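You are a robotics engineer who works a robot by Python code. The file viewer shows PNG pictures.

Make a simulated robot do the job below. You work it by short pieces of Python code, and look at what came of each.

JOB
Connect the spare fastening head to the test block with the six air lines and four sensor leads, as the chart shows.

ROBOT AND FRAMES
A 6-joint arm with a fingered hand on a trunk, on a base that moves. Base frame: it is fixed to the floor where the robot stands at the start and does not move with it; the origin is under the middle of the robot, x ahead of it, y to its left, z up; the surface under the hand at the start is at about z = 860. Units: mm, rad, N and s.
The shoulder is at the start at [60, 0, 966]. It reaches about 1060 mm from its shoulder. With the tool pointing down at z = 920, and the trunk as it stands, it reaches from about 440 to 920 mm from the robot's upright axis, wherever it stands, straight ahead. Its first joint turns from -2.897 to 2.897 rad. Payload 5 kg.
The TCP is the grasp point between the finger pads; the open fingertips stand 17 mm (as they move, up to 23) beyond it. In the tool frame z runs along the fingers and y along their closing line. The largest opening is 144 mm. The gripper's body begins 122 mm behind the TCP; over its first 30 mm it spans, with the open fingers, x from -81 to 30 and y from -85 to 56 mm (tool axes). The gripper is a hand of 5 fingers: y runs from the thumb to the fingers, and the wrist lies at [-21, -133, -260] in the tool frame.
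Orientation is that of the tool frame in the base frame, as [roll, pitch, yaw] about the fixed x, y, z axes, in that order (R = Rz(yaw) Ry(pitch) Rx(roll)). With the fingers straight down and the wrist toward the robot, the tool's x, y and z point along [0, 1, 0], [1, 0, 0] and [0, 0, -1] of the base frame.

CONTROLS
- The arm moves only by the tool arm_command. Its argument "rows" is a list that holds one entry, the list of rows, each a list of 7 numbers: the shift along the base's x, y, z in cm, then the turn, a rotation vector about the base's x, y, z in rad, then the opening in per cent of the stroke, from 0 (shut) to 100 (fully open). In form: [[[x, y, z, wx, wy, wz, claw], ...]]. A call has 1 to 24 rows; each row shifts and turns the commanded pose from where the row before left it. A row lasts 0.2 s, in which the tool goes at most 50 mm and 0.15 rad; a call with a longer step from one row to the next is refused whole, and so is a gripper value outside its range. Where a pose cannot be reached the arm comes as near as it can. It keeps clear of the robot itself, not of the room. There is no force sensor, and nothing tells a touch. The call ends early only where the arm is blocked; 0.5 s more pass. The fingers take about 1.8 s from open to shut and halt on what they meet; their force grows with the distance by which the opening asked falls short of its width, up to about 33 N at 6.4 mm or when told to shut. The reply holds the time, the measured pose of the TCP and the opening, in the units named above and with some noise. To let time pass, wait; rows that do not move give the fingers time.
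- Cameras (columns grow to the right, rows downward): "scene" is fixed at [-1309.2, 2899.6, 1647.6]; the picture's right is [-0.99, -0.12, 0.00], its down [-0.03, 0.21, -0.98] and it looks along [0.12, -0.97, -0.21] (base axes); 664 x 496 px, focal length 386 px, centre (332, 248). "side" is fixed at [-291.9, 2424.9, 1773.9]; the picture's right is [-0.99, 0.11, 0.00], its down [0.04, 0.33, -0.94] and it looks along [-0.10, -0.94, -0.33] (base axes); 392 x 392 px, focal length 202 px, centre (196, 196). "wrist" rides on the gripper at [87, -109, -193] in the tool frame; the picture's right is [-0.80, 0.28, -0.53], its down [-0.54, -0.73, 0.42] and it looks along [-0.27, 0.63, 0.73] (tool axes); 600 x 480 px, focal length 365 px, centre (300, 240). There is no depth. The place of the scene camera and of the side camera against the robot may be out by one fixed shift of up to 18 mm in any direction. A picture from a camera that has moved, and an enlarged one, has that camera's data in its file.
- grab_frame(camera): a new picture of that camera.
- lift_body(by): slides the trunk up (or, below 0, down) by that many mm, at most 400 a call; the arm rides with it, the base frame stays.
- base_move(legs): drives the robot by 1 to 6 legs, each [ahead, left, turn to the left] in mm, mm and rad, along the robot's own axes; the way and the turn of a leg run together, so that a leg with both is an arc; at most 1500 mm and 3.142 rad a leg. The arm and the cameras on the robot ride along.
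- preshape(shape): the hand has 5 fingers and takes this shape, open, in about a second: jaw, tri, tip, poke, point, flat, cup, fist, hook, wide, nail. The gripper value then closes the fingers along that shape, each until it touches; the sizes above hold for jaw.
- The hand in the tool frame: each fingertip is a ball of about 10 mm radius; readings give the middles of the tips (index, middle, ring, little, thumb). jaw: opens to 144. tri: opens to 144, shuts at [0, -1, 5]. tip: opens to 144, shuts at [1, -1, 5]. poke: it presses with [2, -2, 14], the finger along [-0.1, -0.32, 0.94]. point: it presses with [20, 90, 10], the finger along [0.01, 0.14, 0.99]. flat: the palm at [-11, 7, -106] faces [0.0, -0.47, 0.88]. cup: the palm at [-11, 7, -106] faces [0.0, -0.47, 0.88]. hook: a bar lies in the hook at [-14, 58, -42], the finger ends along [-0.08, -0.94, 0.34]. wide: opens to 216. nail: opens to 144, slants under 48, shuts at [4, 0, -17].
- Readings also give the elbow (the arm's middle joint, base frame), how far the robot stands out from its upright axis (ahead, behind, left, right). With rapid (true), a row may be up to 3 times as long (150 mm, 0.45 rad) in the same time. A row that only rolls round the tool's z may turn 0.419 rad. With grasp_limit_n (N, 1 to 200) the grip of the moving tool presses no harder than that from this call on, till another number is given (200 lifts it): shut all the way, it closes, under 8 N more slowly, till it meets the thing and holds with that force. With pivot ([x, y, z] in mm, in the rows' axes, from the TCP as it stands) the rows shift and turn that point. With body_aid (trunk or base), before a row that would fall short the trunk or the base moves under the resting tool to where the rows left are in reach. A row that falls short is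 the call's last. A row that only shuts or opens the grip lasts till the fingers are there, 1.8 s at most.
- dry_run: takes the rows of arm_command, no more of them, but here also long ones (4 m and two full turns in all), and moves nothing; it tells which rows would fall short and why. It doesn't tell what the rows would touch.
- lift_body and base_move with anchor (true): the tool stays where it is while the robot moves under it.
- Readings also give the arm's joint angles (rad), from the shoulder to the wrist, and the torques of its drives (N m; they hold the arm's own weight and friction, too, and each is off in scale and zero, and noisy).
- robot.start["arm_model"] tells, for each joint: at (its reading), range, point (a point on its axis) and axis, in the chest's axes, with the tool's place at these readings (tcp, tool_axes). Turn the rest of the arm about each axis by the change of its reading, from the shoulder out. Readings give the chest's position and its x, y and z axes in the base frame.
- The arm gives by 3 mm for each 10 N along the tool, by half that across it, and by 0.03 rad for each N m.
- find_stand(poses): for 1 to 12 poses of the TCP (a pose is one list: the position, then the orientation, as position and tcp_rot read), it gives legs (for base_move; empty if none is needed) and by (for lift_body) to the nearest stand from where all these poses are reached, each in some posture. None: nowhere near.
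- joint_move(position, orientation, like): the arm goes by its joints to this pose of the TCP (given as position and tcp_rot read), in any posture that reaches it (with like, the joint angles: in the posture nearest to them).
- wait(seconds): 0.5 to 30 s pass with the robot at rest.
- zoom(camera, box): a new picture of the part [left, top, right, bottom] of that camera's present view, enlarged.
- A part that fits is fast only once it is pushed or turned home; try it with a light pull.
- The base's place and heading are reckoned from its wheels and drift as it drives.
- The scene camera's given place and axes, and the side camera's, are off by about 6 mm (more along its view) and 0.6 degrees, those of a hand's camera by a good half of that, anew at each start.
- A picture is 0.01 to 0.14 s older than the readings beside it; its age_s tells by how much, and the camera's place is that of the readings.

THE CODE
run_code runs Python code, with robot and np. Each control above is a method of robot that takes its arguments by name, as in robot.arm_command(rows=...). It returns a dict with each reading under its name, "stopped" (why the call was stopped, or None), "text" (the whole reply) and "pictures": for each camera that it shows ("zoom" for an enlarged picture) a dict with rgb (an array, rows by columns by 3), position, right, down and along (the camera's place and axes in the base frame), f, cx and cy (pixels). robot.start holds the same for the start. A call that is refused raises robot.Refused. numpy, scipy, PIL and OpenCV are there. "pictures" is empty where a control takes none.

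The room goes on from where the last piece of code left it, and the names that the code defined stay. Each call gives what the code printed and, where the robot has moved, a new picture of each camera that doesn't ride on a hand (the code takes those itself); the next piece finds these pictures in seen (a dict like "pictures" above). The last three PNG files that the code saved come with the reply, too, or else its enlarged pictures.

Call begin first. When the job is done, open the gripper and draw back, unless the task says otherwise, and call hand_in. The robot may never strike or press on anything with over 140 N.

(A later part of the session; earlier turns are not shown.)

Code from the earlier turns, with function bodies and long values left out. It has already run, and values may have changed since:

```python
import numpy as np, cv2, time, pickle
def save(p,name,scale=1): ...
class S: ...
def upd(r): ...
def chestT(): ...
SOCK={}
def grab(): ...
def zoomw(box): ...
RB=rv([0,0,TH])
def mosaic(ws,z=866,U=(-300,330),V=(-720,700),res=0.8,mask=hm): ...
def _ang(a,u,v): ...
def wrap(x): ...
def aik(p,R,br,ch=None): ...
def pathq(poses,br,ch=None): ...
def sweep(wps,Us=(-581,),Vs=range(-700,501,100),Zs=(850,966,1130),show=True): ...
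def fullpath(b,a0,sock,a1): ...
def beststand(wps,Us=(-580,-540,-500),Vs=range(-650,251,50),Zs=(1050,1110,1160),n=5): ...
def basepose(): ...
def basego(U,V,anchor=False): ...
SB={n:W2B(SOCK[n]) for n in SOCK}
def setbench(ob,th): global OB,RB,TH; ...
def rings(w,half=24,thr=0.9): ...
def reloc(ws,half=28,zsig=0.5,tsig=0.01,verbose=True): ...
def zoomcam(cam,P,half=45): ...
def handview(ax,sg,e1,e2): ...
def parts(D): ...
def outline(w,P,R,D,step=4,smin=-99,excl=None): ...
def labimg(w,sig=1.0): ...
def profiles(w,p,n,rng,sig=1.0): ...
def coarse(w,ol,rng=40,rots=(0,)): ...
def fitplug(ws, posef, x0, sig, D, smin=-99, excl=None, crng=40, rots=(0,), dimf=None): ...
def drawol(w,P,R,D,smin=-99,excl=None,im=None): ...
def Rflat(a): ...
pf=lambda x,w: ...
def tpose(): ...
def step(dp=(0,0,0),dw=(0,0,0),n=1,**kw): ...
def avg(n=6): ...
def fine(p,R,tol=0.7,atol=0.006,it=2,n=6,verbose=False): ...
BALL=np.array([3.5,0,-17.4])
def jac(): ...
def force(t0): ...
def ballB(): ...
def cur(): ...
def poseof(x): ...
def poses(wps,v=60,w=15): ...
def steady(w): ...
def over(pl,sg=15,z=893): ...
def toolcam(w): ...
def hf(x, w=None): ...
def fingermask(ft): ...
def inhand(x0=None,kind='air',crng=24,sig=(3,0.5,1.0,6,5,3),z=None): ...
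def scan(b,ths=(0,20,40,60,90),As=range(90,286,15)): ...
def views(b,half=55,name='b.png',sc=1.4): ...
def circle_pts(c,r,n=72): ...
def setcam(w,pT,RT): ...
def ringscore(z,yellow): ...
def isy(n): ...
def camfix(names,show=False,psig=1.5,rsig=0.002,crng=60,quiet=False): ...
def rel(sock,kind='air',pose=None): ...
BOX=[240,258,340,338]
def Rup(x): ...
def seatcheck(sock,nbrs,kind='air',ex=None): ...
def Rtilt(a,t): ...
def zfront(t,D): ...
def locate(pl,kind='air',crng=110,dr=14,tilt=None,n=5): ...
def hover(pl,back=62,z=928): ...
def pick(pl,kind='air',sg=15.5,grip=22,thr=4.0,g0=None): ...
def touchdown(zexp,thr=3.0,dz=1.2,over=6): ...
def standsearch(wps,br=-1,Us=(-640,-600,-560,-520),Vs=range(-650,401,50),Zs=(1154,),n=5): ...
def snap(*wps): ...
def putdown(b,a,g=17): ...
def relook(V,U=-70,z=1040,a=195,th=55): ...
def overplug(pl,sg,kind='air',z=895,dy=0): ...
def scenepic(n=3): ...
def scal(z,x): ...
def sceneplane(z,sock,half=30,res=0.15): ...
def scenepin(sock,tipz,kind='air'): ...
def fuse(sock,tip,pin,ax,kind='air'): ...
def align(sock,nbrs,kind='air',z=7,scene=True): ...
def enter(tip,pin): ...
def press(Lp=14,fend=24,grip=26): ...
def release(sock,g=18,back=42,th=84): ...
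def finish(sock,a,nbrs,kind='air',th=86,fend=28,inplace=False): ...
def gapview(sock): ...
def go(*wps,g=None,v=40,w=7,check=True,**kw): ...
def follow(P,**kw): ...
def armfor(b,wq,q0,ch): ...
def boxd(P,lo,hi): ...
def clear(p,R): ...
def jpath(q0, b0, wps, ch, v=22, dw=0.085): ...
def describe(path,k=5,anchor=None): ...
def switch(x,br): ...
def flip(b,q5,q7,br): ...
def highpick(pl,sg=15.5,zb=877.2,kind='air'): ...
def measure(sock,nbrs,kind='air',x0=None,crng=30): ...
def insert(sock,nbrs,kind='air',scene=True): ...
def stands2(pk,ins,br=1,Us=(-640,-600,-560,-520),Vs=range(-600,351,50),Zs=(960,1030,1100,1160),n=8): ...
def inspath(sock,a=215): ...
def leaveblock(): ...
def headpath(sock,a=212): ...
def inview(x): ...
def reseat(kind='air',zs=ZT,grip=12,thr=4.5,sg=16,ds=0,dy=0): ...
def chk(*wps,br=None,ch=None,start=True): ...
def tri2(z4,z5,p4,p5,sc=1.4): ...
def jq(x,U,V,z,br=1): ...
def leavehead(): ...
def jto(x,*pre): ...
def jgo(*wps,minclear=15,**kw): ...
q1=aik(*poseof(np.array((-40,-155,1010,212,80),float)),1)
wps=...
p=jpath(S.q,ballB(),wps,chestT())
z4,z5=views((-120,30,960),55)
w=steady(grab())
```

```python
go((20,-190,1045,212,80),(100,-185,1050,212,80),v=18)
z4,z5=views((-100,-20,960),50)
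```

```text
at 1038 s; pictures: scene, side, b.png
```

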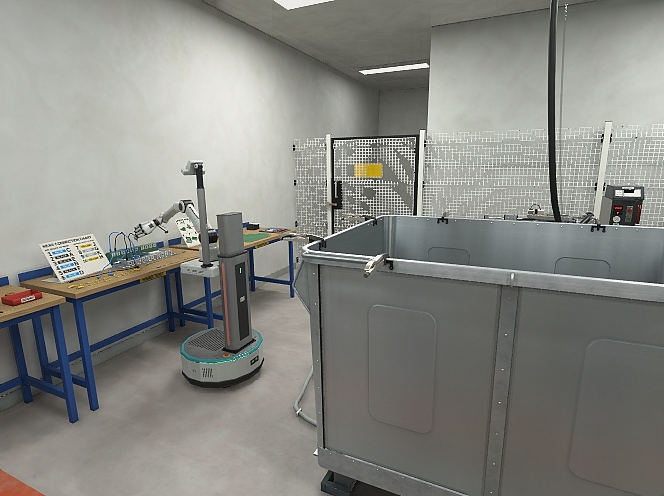

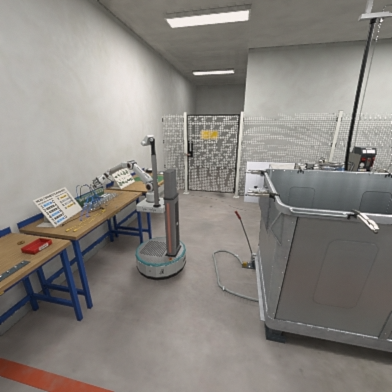

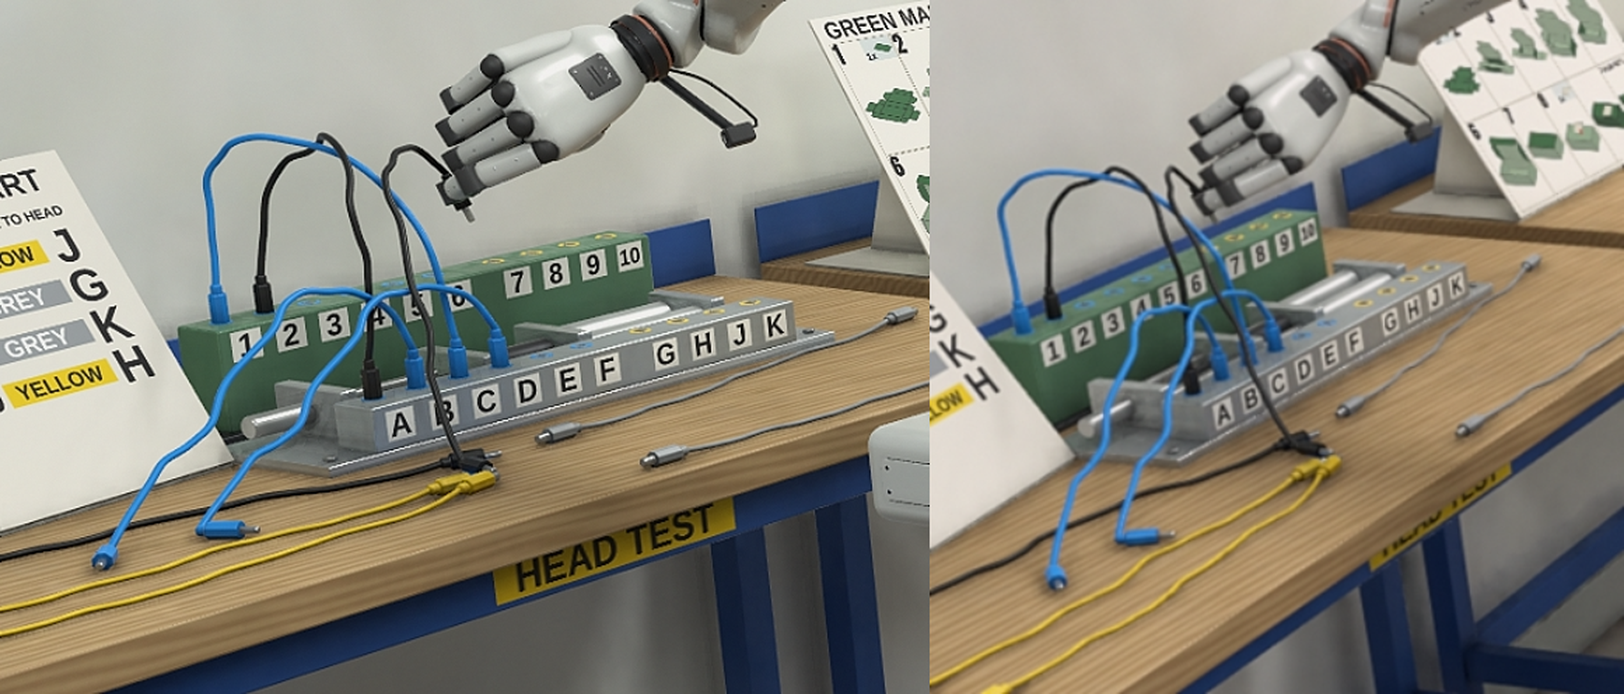

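```python
go((20,-260,1040,215,75),(-90,-320,1025,220,70),(-160,-335,1020,225,65),v=18)
z4,z5=views((-130,-80,930),50); x,im=inhand(S.hx,'air',crng=40,sig=(3,1,1,15,6,20))
save(steady(grab())['rgb'],'a.png',1.3)
```

```text
inhand [ 18.592   3.023  -2.604   3.468  -5.292 -11.766] med 0.37 [np.float64(0.85)] ymid 1.0 w 6.2 tip px [ 73.784 278.201]
at 1043 s; pictures: scene, side, b.png, a.png
```

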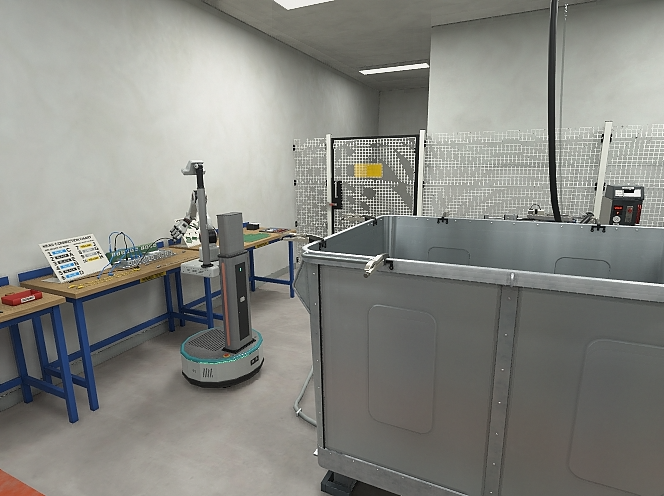

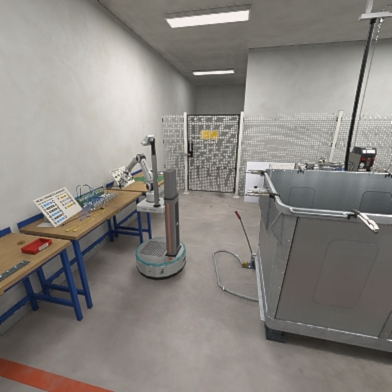

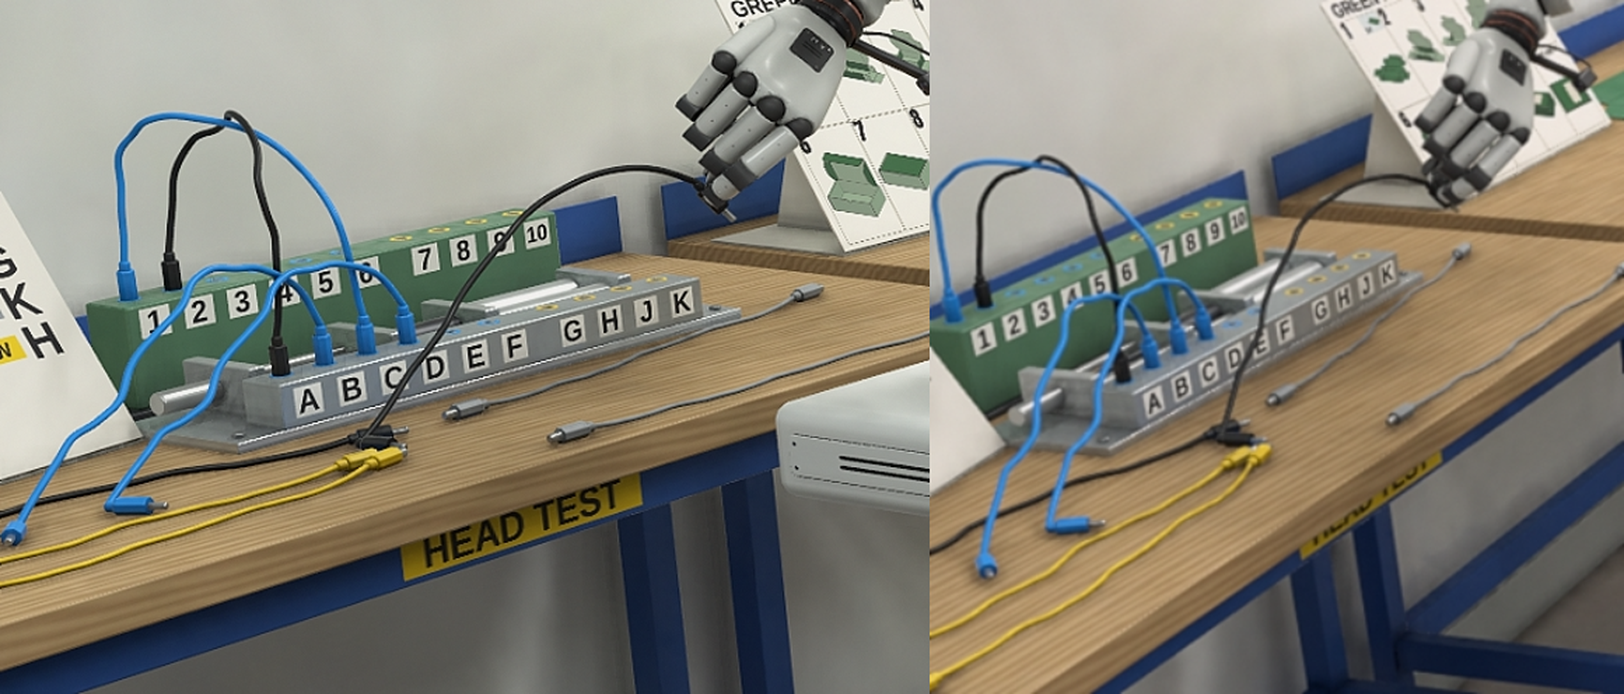

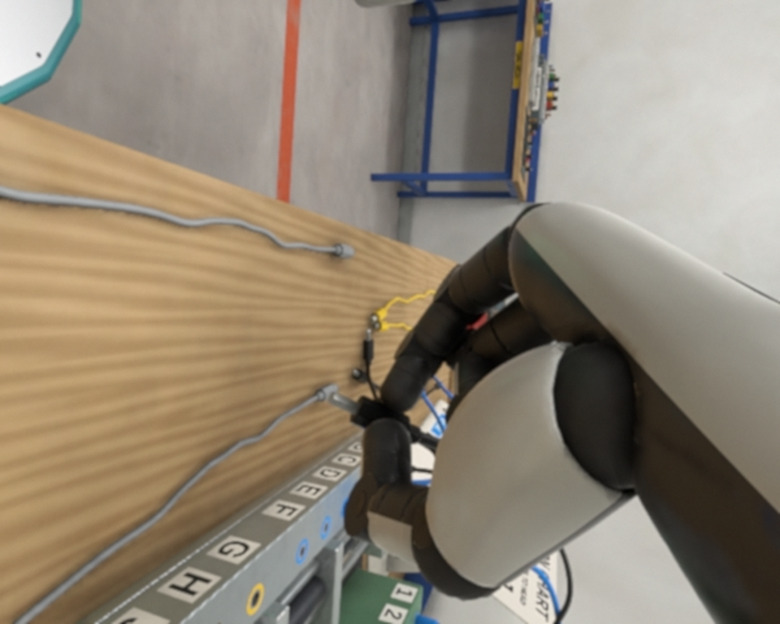

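```python
print(S.q)
wps=[(-140,-230,1150,0.1,1.1,2.0),(-120,-100,1290,0.4,0.72,1.0),(-130,10,1400,0.6,0.65,0.35),(-250,160,1385,0.8,0.62,0.12)]
p=jpath(S.q,ballB(),wps,chestT()); describe(p,4)
jgo(*wps[:3]); upd(robot.wait(seconds=1)); jgo(wps[3]); upd(robot.wait(seconds=2.5))
x,im=inhand(S.hx,'air',crng=40,sig=(3,1,1,15,6,20))
z4,z5=views((-150,100,930),50)
```

```text
[0.574 0.494 0.    1.648 0.051 2.061 2.176]
[-157. -326. 1032.] pin [-0.21 -0.38 -0.9 ] y [-0.74  0.66 -0.11] q [0.54 0.43 1.68 0.06 1.98 2.16] head 153 
[-151. -291. 1075.] pin [ 0.18 -0.64 -0.75] y [-0.76  0.39 -0.52] q [0.4  0.16 1.83 0.07 1.66 2.1 ] table 184 
[-145. -256. 1118.] pin [ 0.53 -0.72 -0.45] y [-0.6   0.06 -0.8 ] q [ 0.27 -0.07  1.99  0.09  1.34  2.04] table 214 
[-138. -219. 1162.] pin [ 0.77 -0.63 -0.11] y [-0.32 -0.23 -0.92] q [ 0.16 -0.25  2.11  0.12  1.07  1.92] head 240 
[-132. -176. 1208.] pin [ 0.92 -0.36  0.18] y [ 0.01 -0.43 -0.91] q [ 0.1  -0.32  2.13  0.23  0.94  1.58] head 271 
[-125. -132. 1255.] pin [ 0.9  -0.05  0.44] y [ 0.35 -0.54 -0.77] q [ 0.04 -0.36  2.12  0.32  0.82  1.25] head 307 
[-121.  -86. 1304.] pin [0.74 0.25 0.62] y [ 0.64 -0.54 -0.54] q [-0.04 -0.37  2.08  0.43  0.71  0.92] head 344 
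[-126.  -31. 1359.] pin [0.5  0.51 0.7 ] y [ 0.85 -0.44 -0.29] q [-0.12 -0.36  1.99  0.52  0.68  0.59] head 392 
[-143.   27. 1398.] pin [0.25 0.66 0.71] y [ 0.96 -0.28 -0.08] q [-0.22 -0.35  1.93  0.62  0.65  0.32] wall 416 
[-197.   93. 1392.] pin [0.12 0.69 0.72] y [ 0.99 -0.12 -0.05] q [-0.35 -0.39  1.99  0.71  0.63  0.22] head 442 
[-250.  160. 1385.] pin [-0.01  0.69  0.72] y [ 1.    0.05 -0.03] q [-0.5  -0.39  2.01  0.8   0.62  0.12] head 451 
[-250.  160. 1385.] pin [-0.01  0.69  0.72] y [ 1.    0.05 -0.03] q [-0.5  -0.39  2.01  0.8   0.62  0.12] head 451 
inhand [ 18.645   3.482  -2.01    3.67   -5.426 -12.267] med 0.29 [np.float64(0.76)] ymid 0.9 w 5.8 tip px [ 72.487 279.132]
at 1058 s; pictures: scene, side, b.png
```

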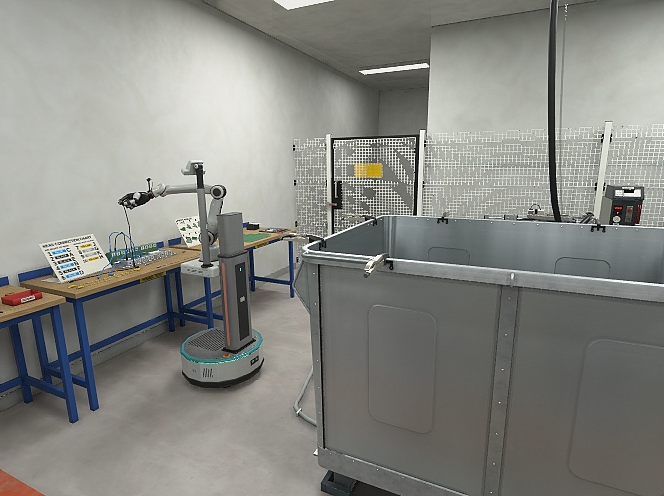

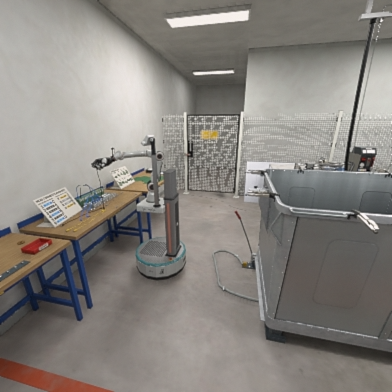

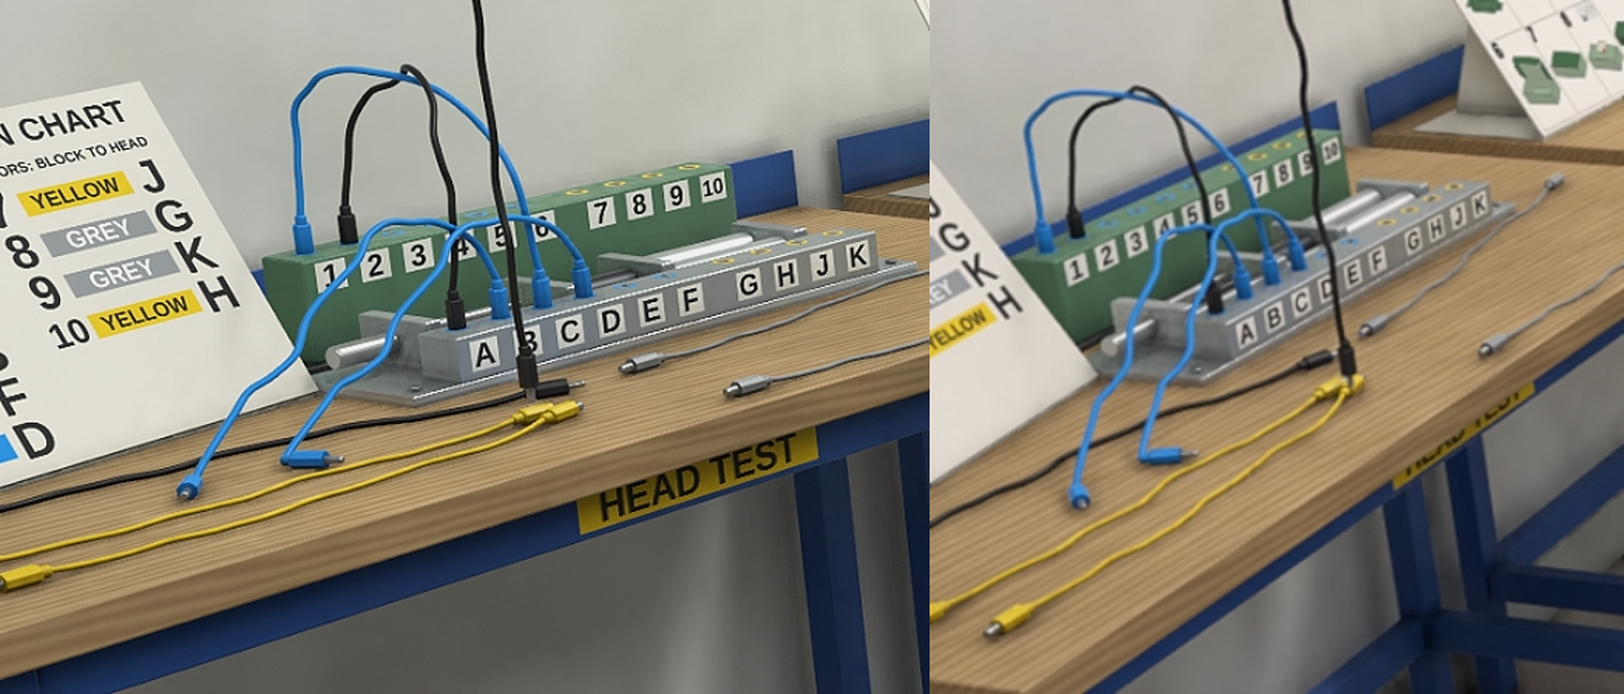

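```python
print('A',tri2(z4,z5,(457,330),(1215,314)),'tip',tri2(z4,z5,(531,403),(1351,389)))
jgo((-250,165,1353,0.8,0.62,0.1)); step(); jgo((-236,140,1290,0.8,0.6,0.12)); step(); step()
z4,z5=views((-180,100,900),35,'a.png')
jgo((-190,75,1225,0.8,0.6,0.45)); step()
z4,z5=views((-150,80,1000),55)
```

```text
A [ -7.078  -0.812 911.537] tip [-232.678  109.112  899.011]
at 1066 s; pictures: scene, side, a.png, b.png
```

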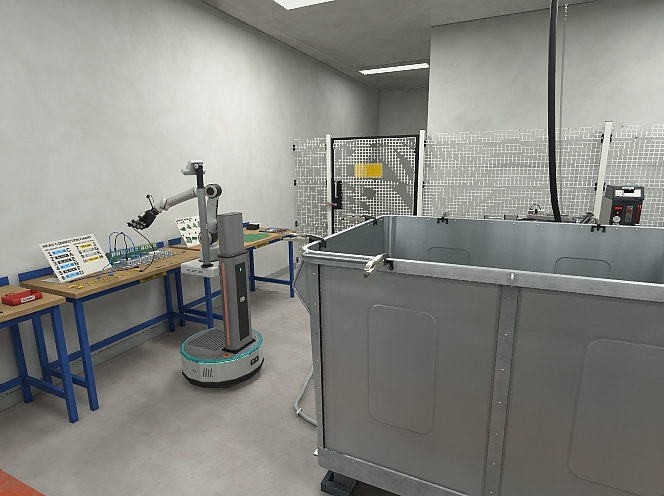

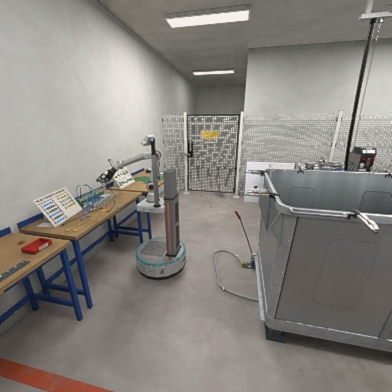

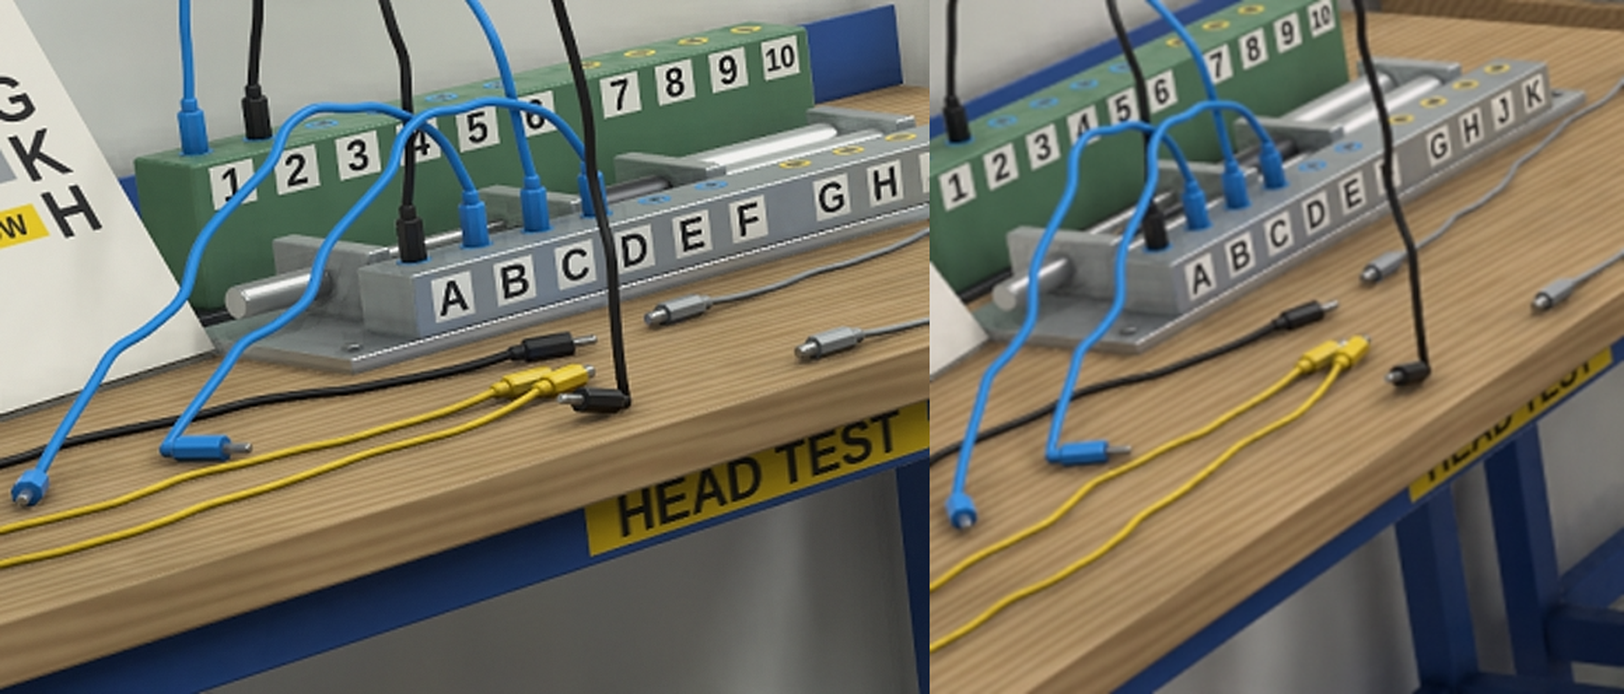

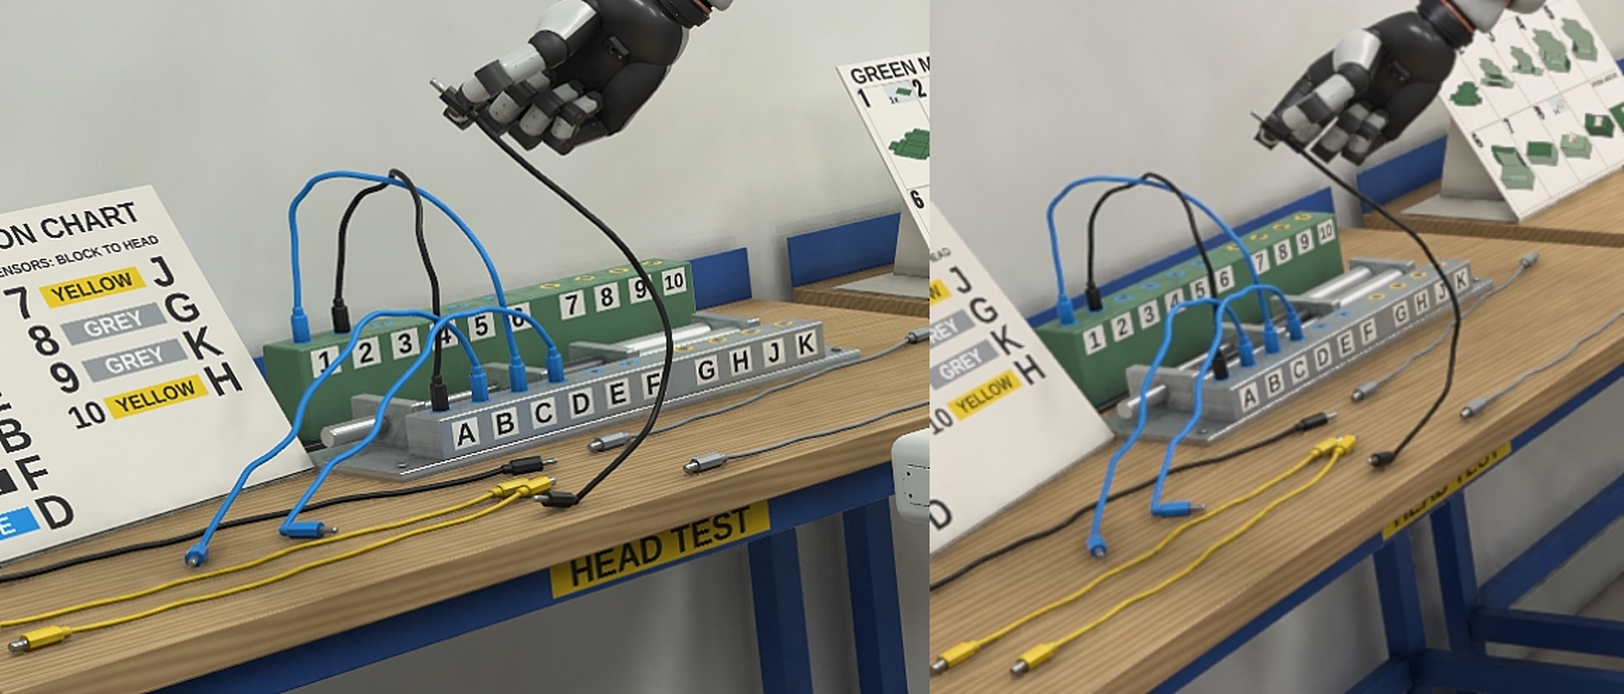

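```python
q1=aik(*poseof(np.array((-15,-168,995,212,85),float)),1)
jgo((-110,0,1205,0.7,0.7,0.95),(-60,-80,1135,0.7,1.0,1.5)); step()
z4,z5=views((-120,0,980),55,'a.png')
jgo((-30,-145,1045,0.75,1.35,2.0),(-15,-168,995,*q1[4:])); avg(3)
w=steady(grab()); reloc([w])
z4,z5=views((-120,0,930),45)
```

```text
reloc ['E', 'F', 'G'] shift [ 0.37   0.319 -1.777] dth -0.0022 rms px 0.21
at 1075 s; pictures: scene, side, a.png, b.png
```

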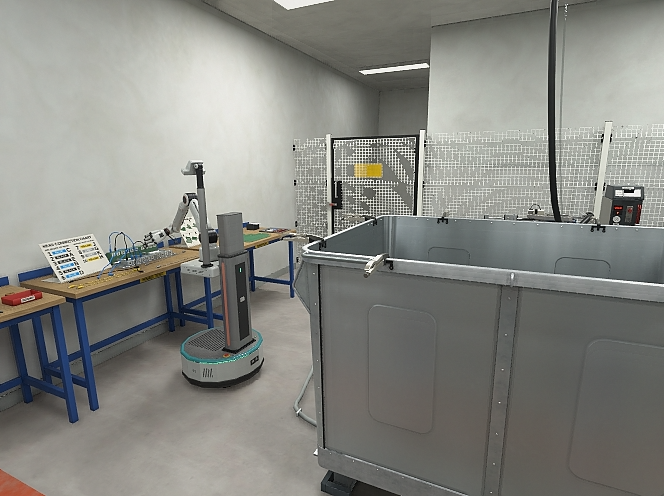

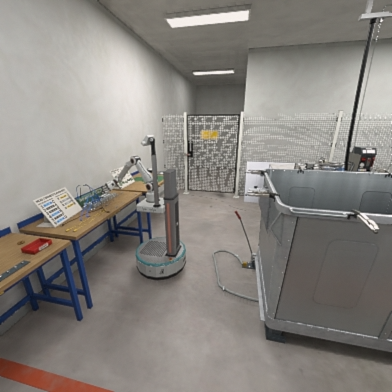

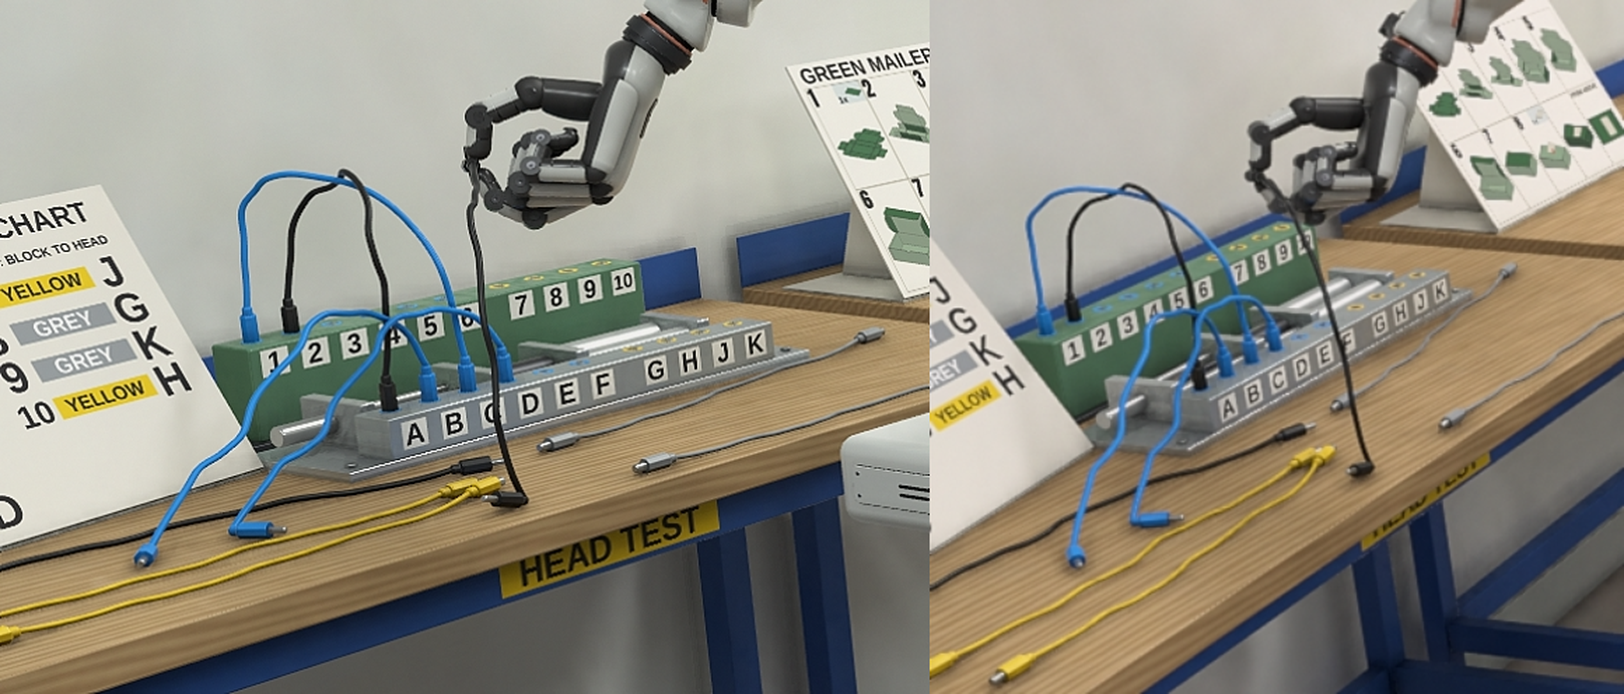

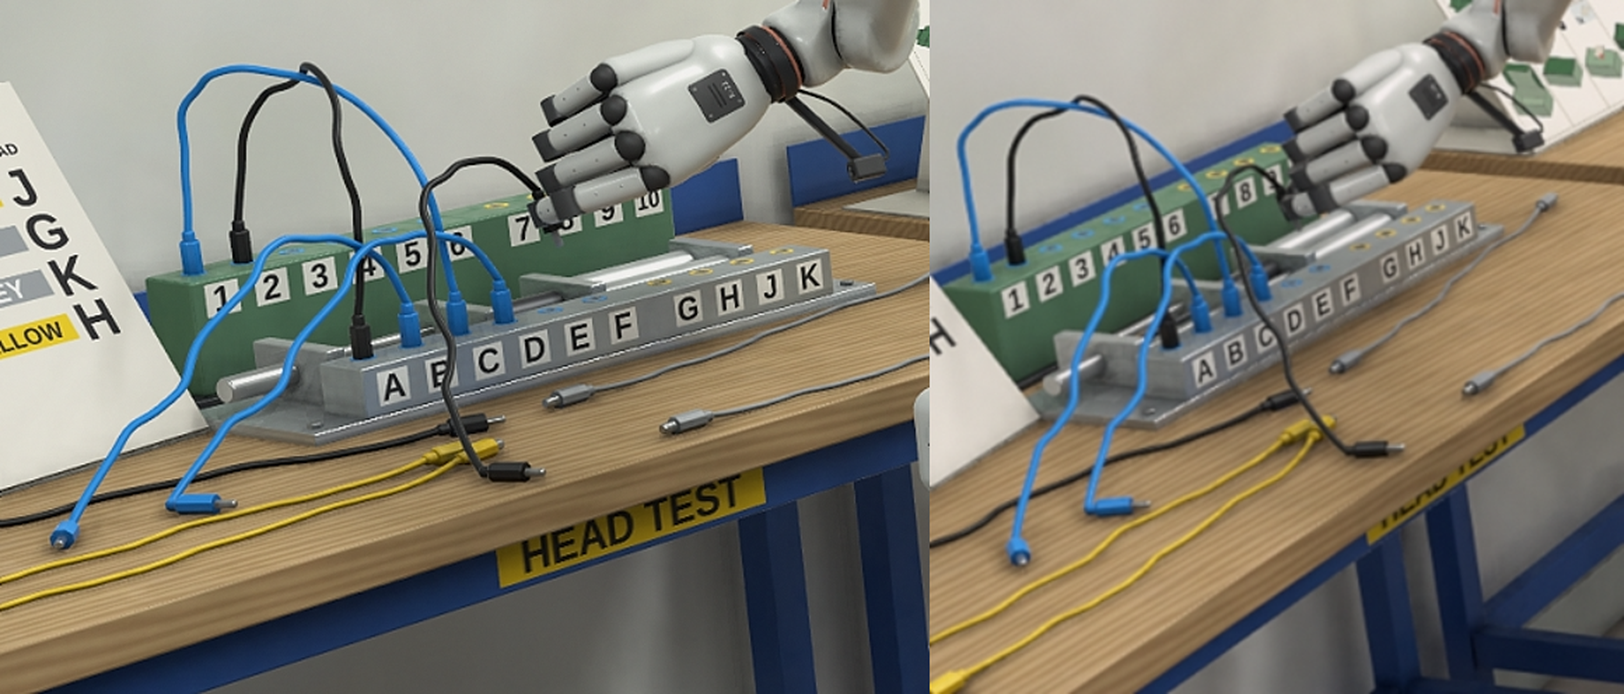

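```python
s=SB['E']; go((s[0]-3,s[1]-3,s[2]+70,212,90),v=20)
ok=insert('E',['E','F','G'],'air'); print(ok)
z4,z5=views((-120,0,930),45)
```

```text
inhand [ 18.864   1.747  -5.904   2.166  -3.165 -13.959] med 0.40 [np.float64(0.8)] ymid 0.8 w 4.8 tip px [ 69.826 283.872]
camfix [('E', np.float32(0.89)), ('F', np.float32(0.9)), ('G', np.float32(0.93))] cam shift [-0.675  0.32  -1.958] rot [ 0.354  0.771 -2.234] med 0.25 bias 0.98
tip rel [ 2.133 -0.072 35.851] pinch axis pt [ 2.101 -2.235 68.644] tilt 3.8 axis [ 0.001  0.066 -0.998]
tip rel [ 2.133 -0.072 35.851] pinch axis pt [ 2.101 -2.235 68.644] tilt 3.8 axis [ 0.001  0.066 -0.998]
inhand [ 18.782   1.719  -5.979   3.506  -3.885 -14.198] med 0.59 [np.float64(0.89)] ymid 0.8 w 4.9 tip px [ 71.044 284.339]
camfix [('E', np.float32(0.82)), ('F', np.float32(0.87)), ('G', np.float32(0.91))] cam shift [-1.264  1.473 -1.109] rot [ 1.204 -0.534 -2.865] med 0.30 bias 1.05
tip rel [2.173 1.413 8.236] pinch axis pt [ 1.751 -1.523 40.884] tilt 5.2 axis [ 0.013  0.09  -0.996]
scene: pin at 1.80 mm (score 12) along [-0.619 -0.785]
  range correction -3.9
inhand [ 18.809   1.807  -5.879   3.689  -4.086 -14.064] med 0.61 [np.float64(0.89)] ymid 0.8 w 4.9 tip px [ 70.783 284.346]
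camfix [('E', np.float32(0.79)), ('F', np.float32(0.85)), ('G', np.float32(0.89))] cam shift [ 0.65   0.489 -1.627] rot [ 1.265 -0.043 -3.793] med 0.26 bias 1.06
tip rel [2.171 3.051 7.27 ] pinch axis pt [ 1.733 -0.036 39.931] tilt 5.5 axis [ 0.013  0.094 -0.995]
scene: pin at 0.30 mm (score 14) along [-0.619 -0.785]
  range correction -3.7
fused tip [ 0.261 -0.064  7.27 ]
enter  [-0.8 F0.1] [-3.7 F3.4] [-4.8 F7.0] [-4.1 F9.4] [-6.7 F8.7] w 4.2 ok True
press  [-6.9 F9] [-8.1 F13] [-9.6 F15] [-10.9 F18] [-13.1 F21] [-15.0 F21] [-14.1 F23] [-16.6 F27] Fxy [-8.889 -3.634] w 3.9
True
at 1106 s; pictures: scene, side, a.png, c.png, b.png
```

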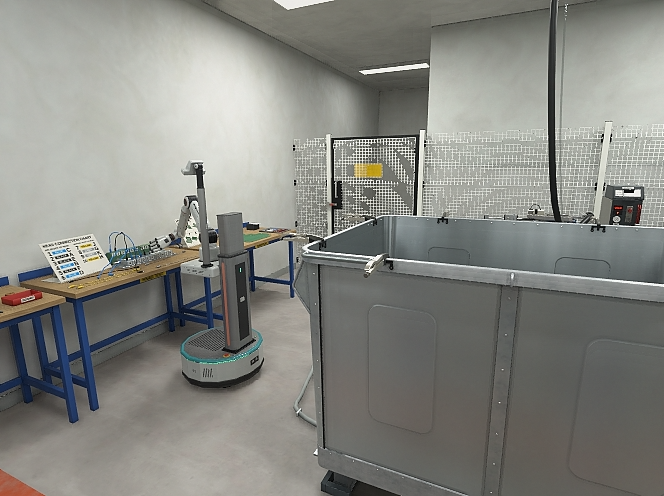

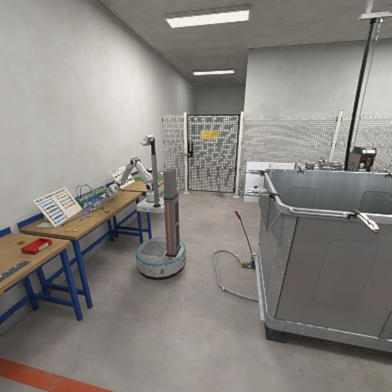

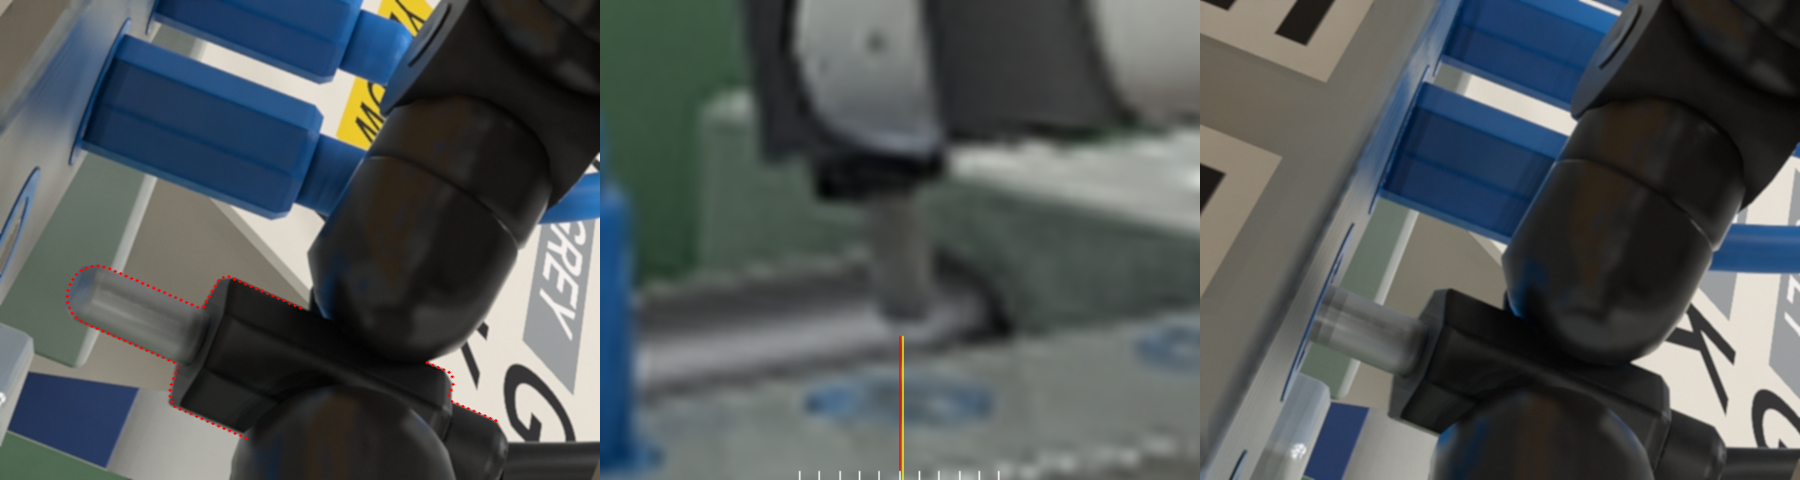

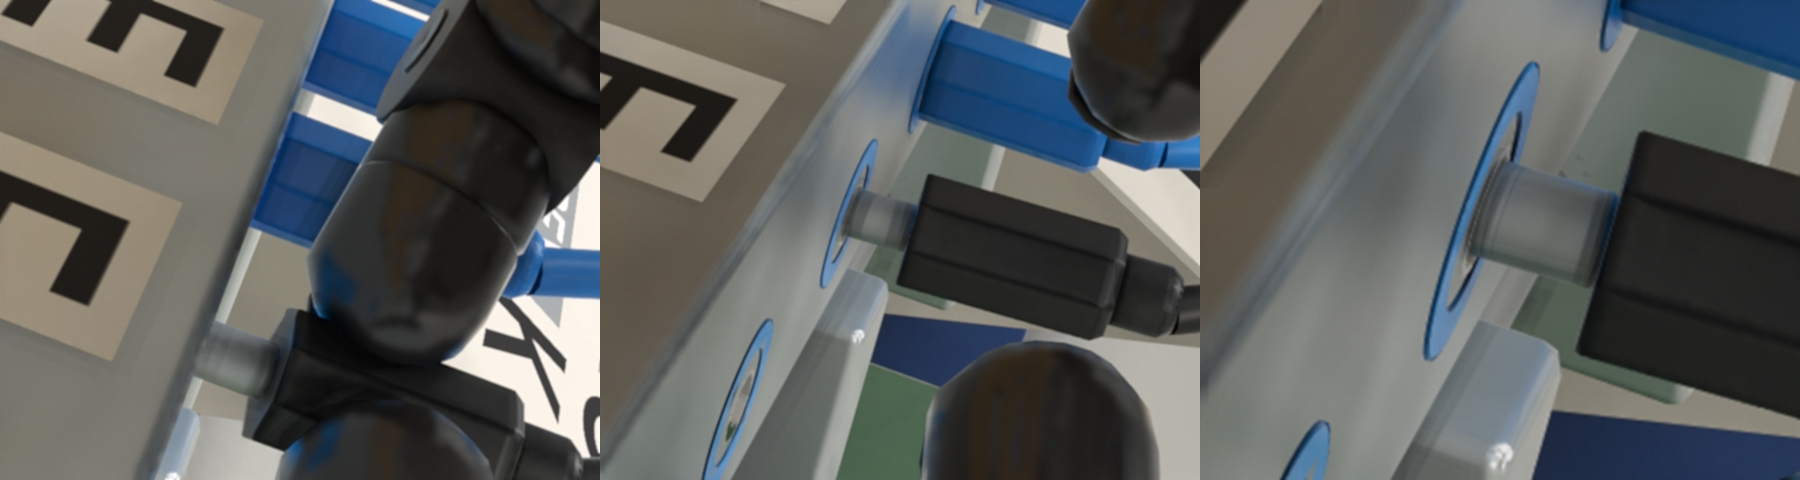

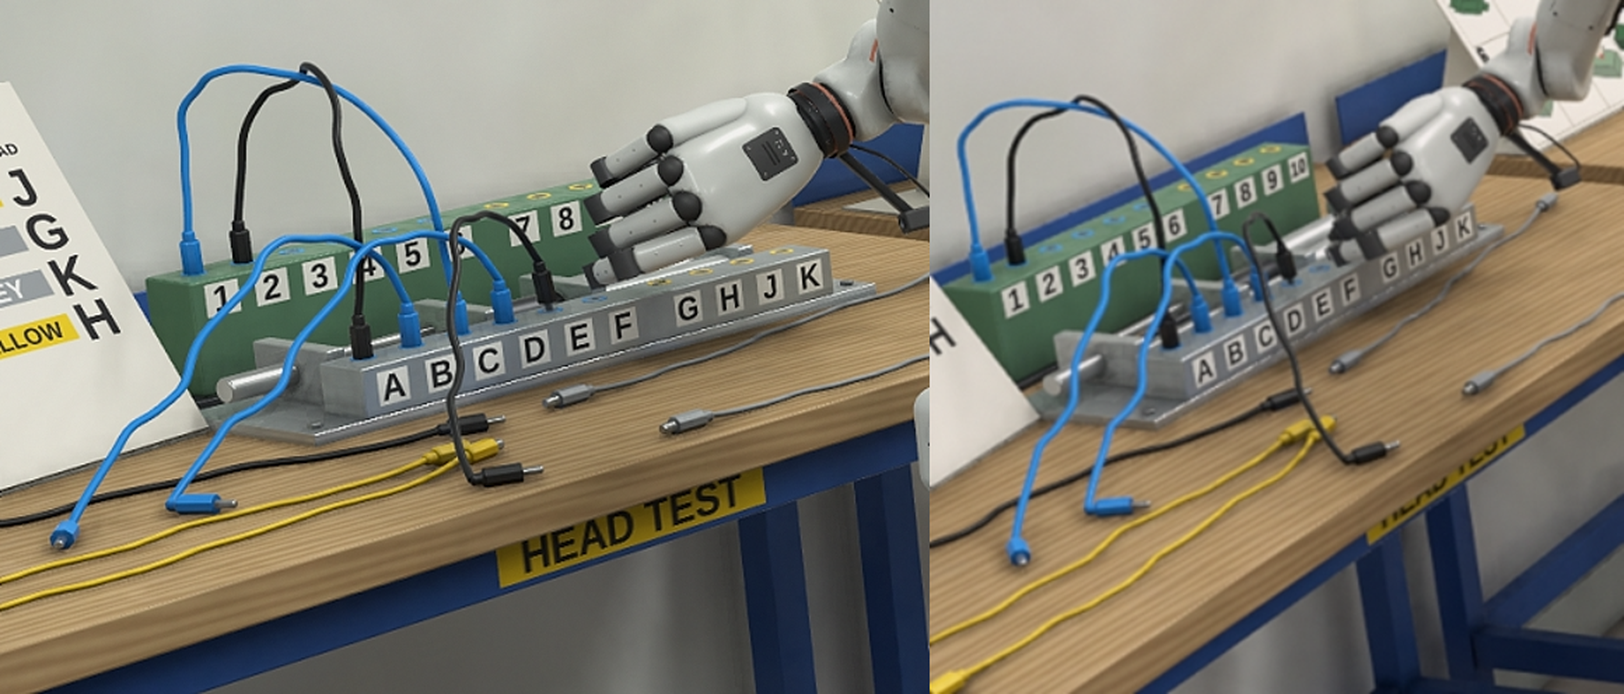

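```python
def finish(sock,a,nbrs,kind='air',gap=0,th=88,fend=28,sg=17,grip=200,yo=1.0):
    s=SB[sock]; h=np.array([np.cos(np.radians(a)),np.sin(np.radians(a))]); y=np.array([h[1],-h[0]]); g=18 if kind=='air' else 20
    go((*(s[:2]+h*24),s[2]+gap+sg+2,a,th),g=g,v=12); avg(2); camfix(nbrs,quiet=True); bb=RB.T@(S.fix[0]+S.fix[1]@BALL-SOCK[sock]); step(RB@(np.r_[y*yo+h*2.0,gap+sg]-bb),n=3)
    avg(2); ta=S.tq.copy(); im0=zoomw(BOX)['rgb']
    S.g=0; step(grasp_limit_n=7); step(); step(grasp_limit_n=grip); avg(2); print('F after closing',force(ta)); t0=S.tq.copy(); b0=ballB(); s_='w %.1f'%S.w; im1=zoomw(BOX)['rgb']
    for k in range(12):
        step((0,0,-2.0)); avg(2); F=force(t0); dz=(ballB()-b0)[2]; s_+=' [%.1f F%.0f]'%(dz,F[2])
        if (F[2]>fend and dz<-gap) or F[2]>fend+8 or dz<-gap-6: break
    print('finish',s_,F[:2]); im2=zoomw(BOX)['rgb']; step((0,0,max(0,2.0*(k+1)+dz-0.5)),n=2)
    save(np.hstack([im0,im1,im2]),'a.png'); i2=release(sock,g); save(np.hstack([i2,gapview(sock)]),'c.png')
finish('E',212,['F','G','H'],'air',gap=6.5)
```

```text
F after closing [-1.262  1.492 -0.552]
finish w 8.4 [-0.0 F4] [-1.0 F9] [-1.5 F13] [-3.3 F17] [-4.3 F21] [-6.2 F23] [-10.6 F17] [-11.0 F22] [-10.4 F26] [-10.8 F29] [-9.625 -2.371]
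at 1129 s; pictures: scene, side, a.png, c.png
```

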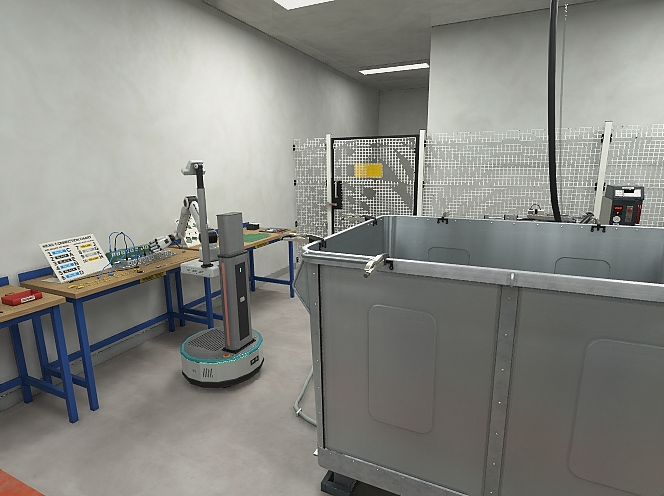

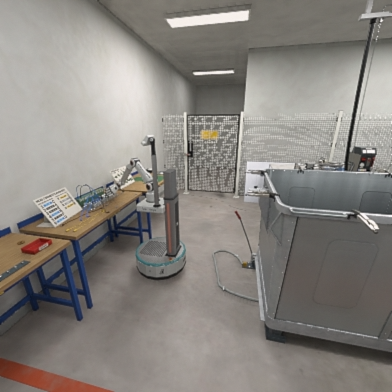

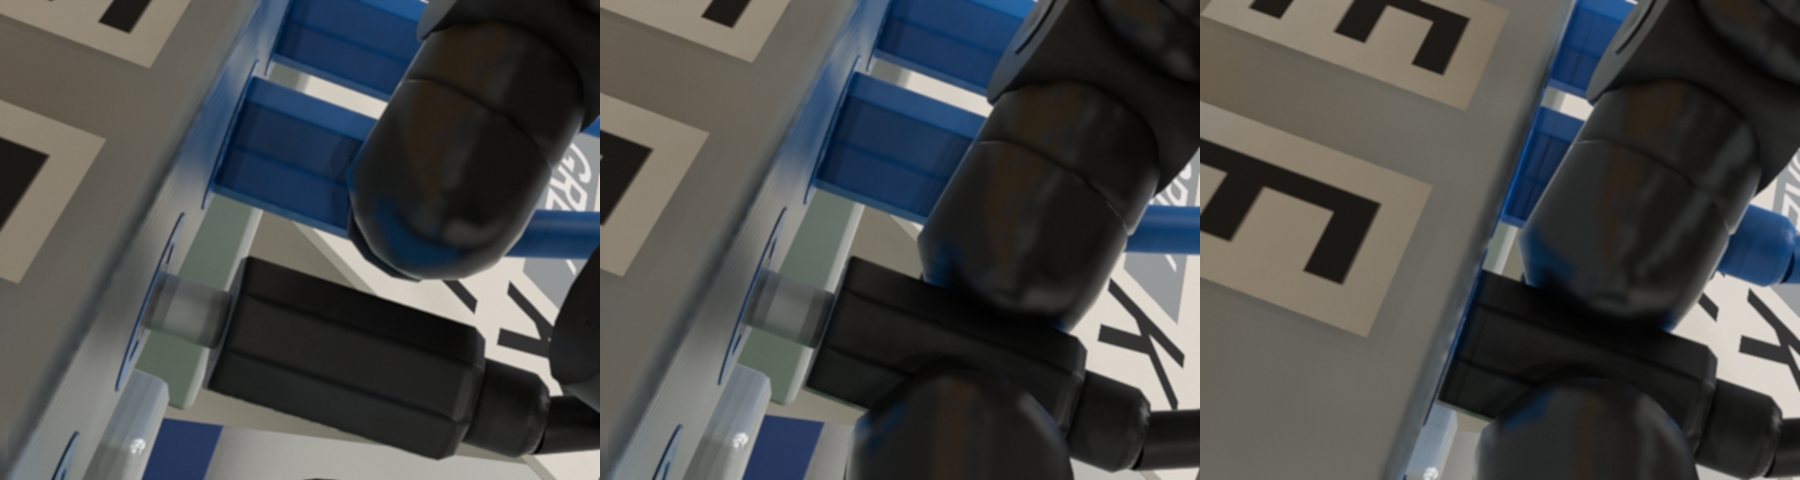

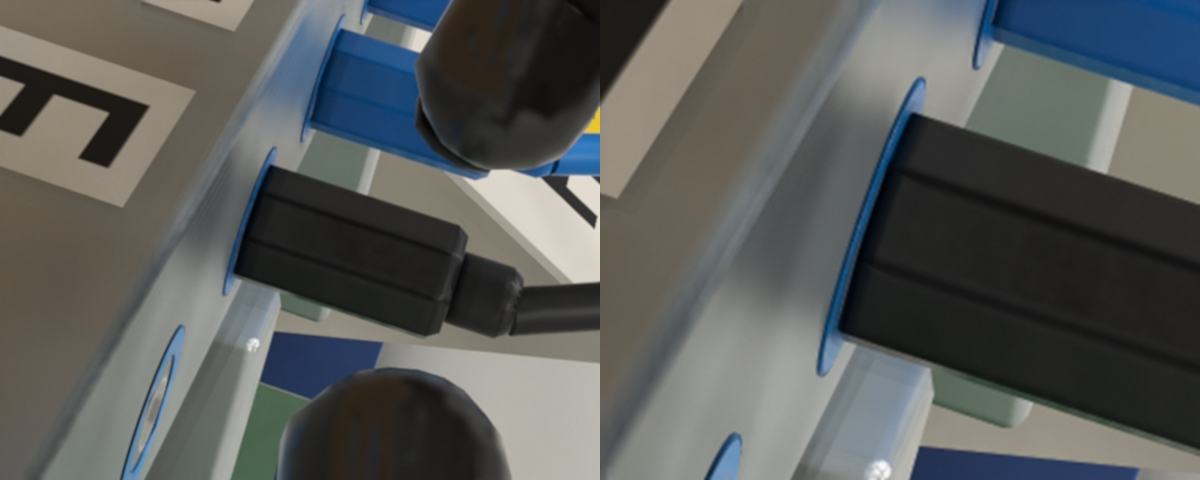

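```python
def press(Lp=14,fend=31,grip=200):
    step(grasp_limit_n=grip); s=''; Fp=0; snapd=False
    for k in range(16):
        step((0,0,-1.9)); avg(2); F=force(S.t0); dz=(ballB()-S.b0)[2]; s+=' [%.1f F%.0f]'%(dz,F[2])
        if F[2]<Fp-2.5 and dz<-Lp+2: snapd=True
        Fp=F[2]
        if (snapd and F[2]>23) or (F[2]>fend and dz<-Lp) or F[2]>fend+6 or dz<-Lp-8.5: break
    print('press',s,'Fxy',F[:2],'w',S.w,'snap',snapd); im=zoomw(BOX)['rgb']
    step((0,0,min(F[2],36)/3.8),n=2); return im
leavehead()
for x in [(-190,90,1050,200,0),(-175,100,928,205,0),(-232,80,872,205,0),(-232,80,872,215,0)]:
    print(x,jq(x,-708,-220,1104),jq(x,-660,-320,1104))
print(jq(inspath('3')[2],-708,-220,1104),jq(inspath('3')[0],-708,-220,1104),jq(inspath('3')[0],-660,-320,1104))
jto((-190,80,1100,180,0),(-110,-230,1200,0.6,1.0,0.8),(-190,-50,1200,0.4,0.9,-1.0))
avg(2); w=steady(grab()); save(w['rgb'],'a.png',1.5); save(mosaic([w],V=(-150,400),U=(-300,50),res=0.5),'b.png')
```

```text
(-190, 90, 1050, 200, 0) (array([-0.35,  0.64,  1.26,  0.02,  1.93, -2.18]), np.float64(0.82)) (array([-0.52,  0.64,  1.26,  0.14,  1.79, -1.99]), np.float64(1.02))
(-175, 100, 928, 205, 0) (array([-0.37,  0.85,  1.21,  0.06,  1.8 , -2.26]), np.float64(0.74)) (array([-0.54,  0.86,  1.2 ,  0.18,  1.68, -2.09]), np.float64(0.91))
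(-232, 80, 872, 205, 0) (array([-0.38,  0.78,  1.51,  0.19,  1.56, -2.29]), np.float64(0.71)) (array([-0.56,  0.78,  1.5 ,  0.31,  1.46, -2.14]), np.float64(0.86))
(-232, 80, 872, 215, 0) (array([-0.41,  0.83,  1.41,  0.06,  1.69, -2.41]), np.float64(0.59)) (array([-0.59,  0.84,  1.39,  0.18,  1.6 , -2.25]), np.float64(0.75))
(array([0.13, 1.18, 0.78, 0.89, 1.59, 2.54]), np.float64(0.46)) (array([0.17, 1.05, 0.64, 0.63, 1.75, 2.85]), np.float64(0.15)) (array([0.04, 0.79, 1.1 , 0.79, 1.5 , 2.82]), np.float64(0.18))
at 1145 s; pictures: scene, side, a.png, b.png
```

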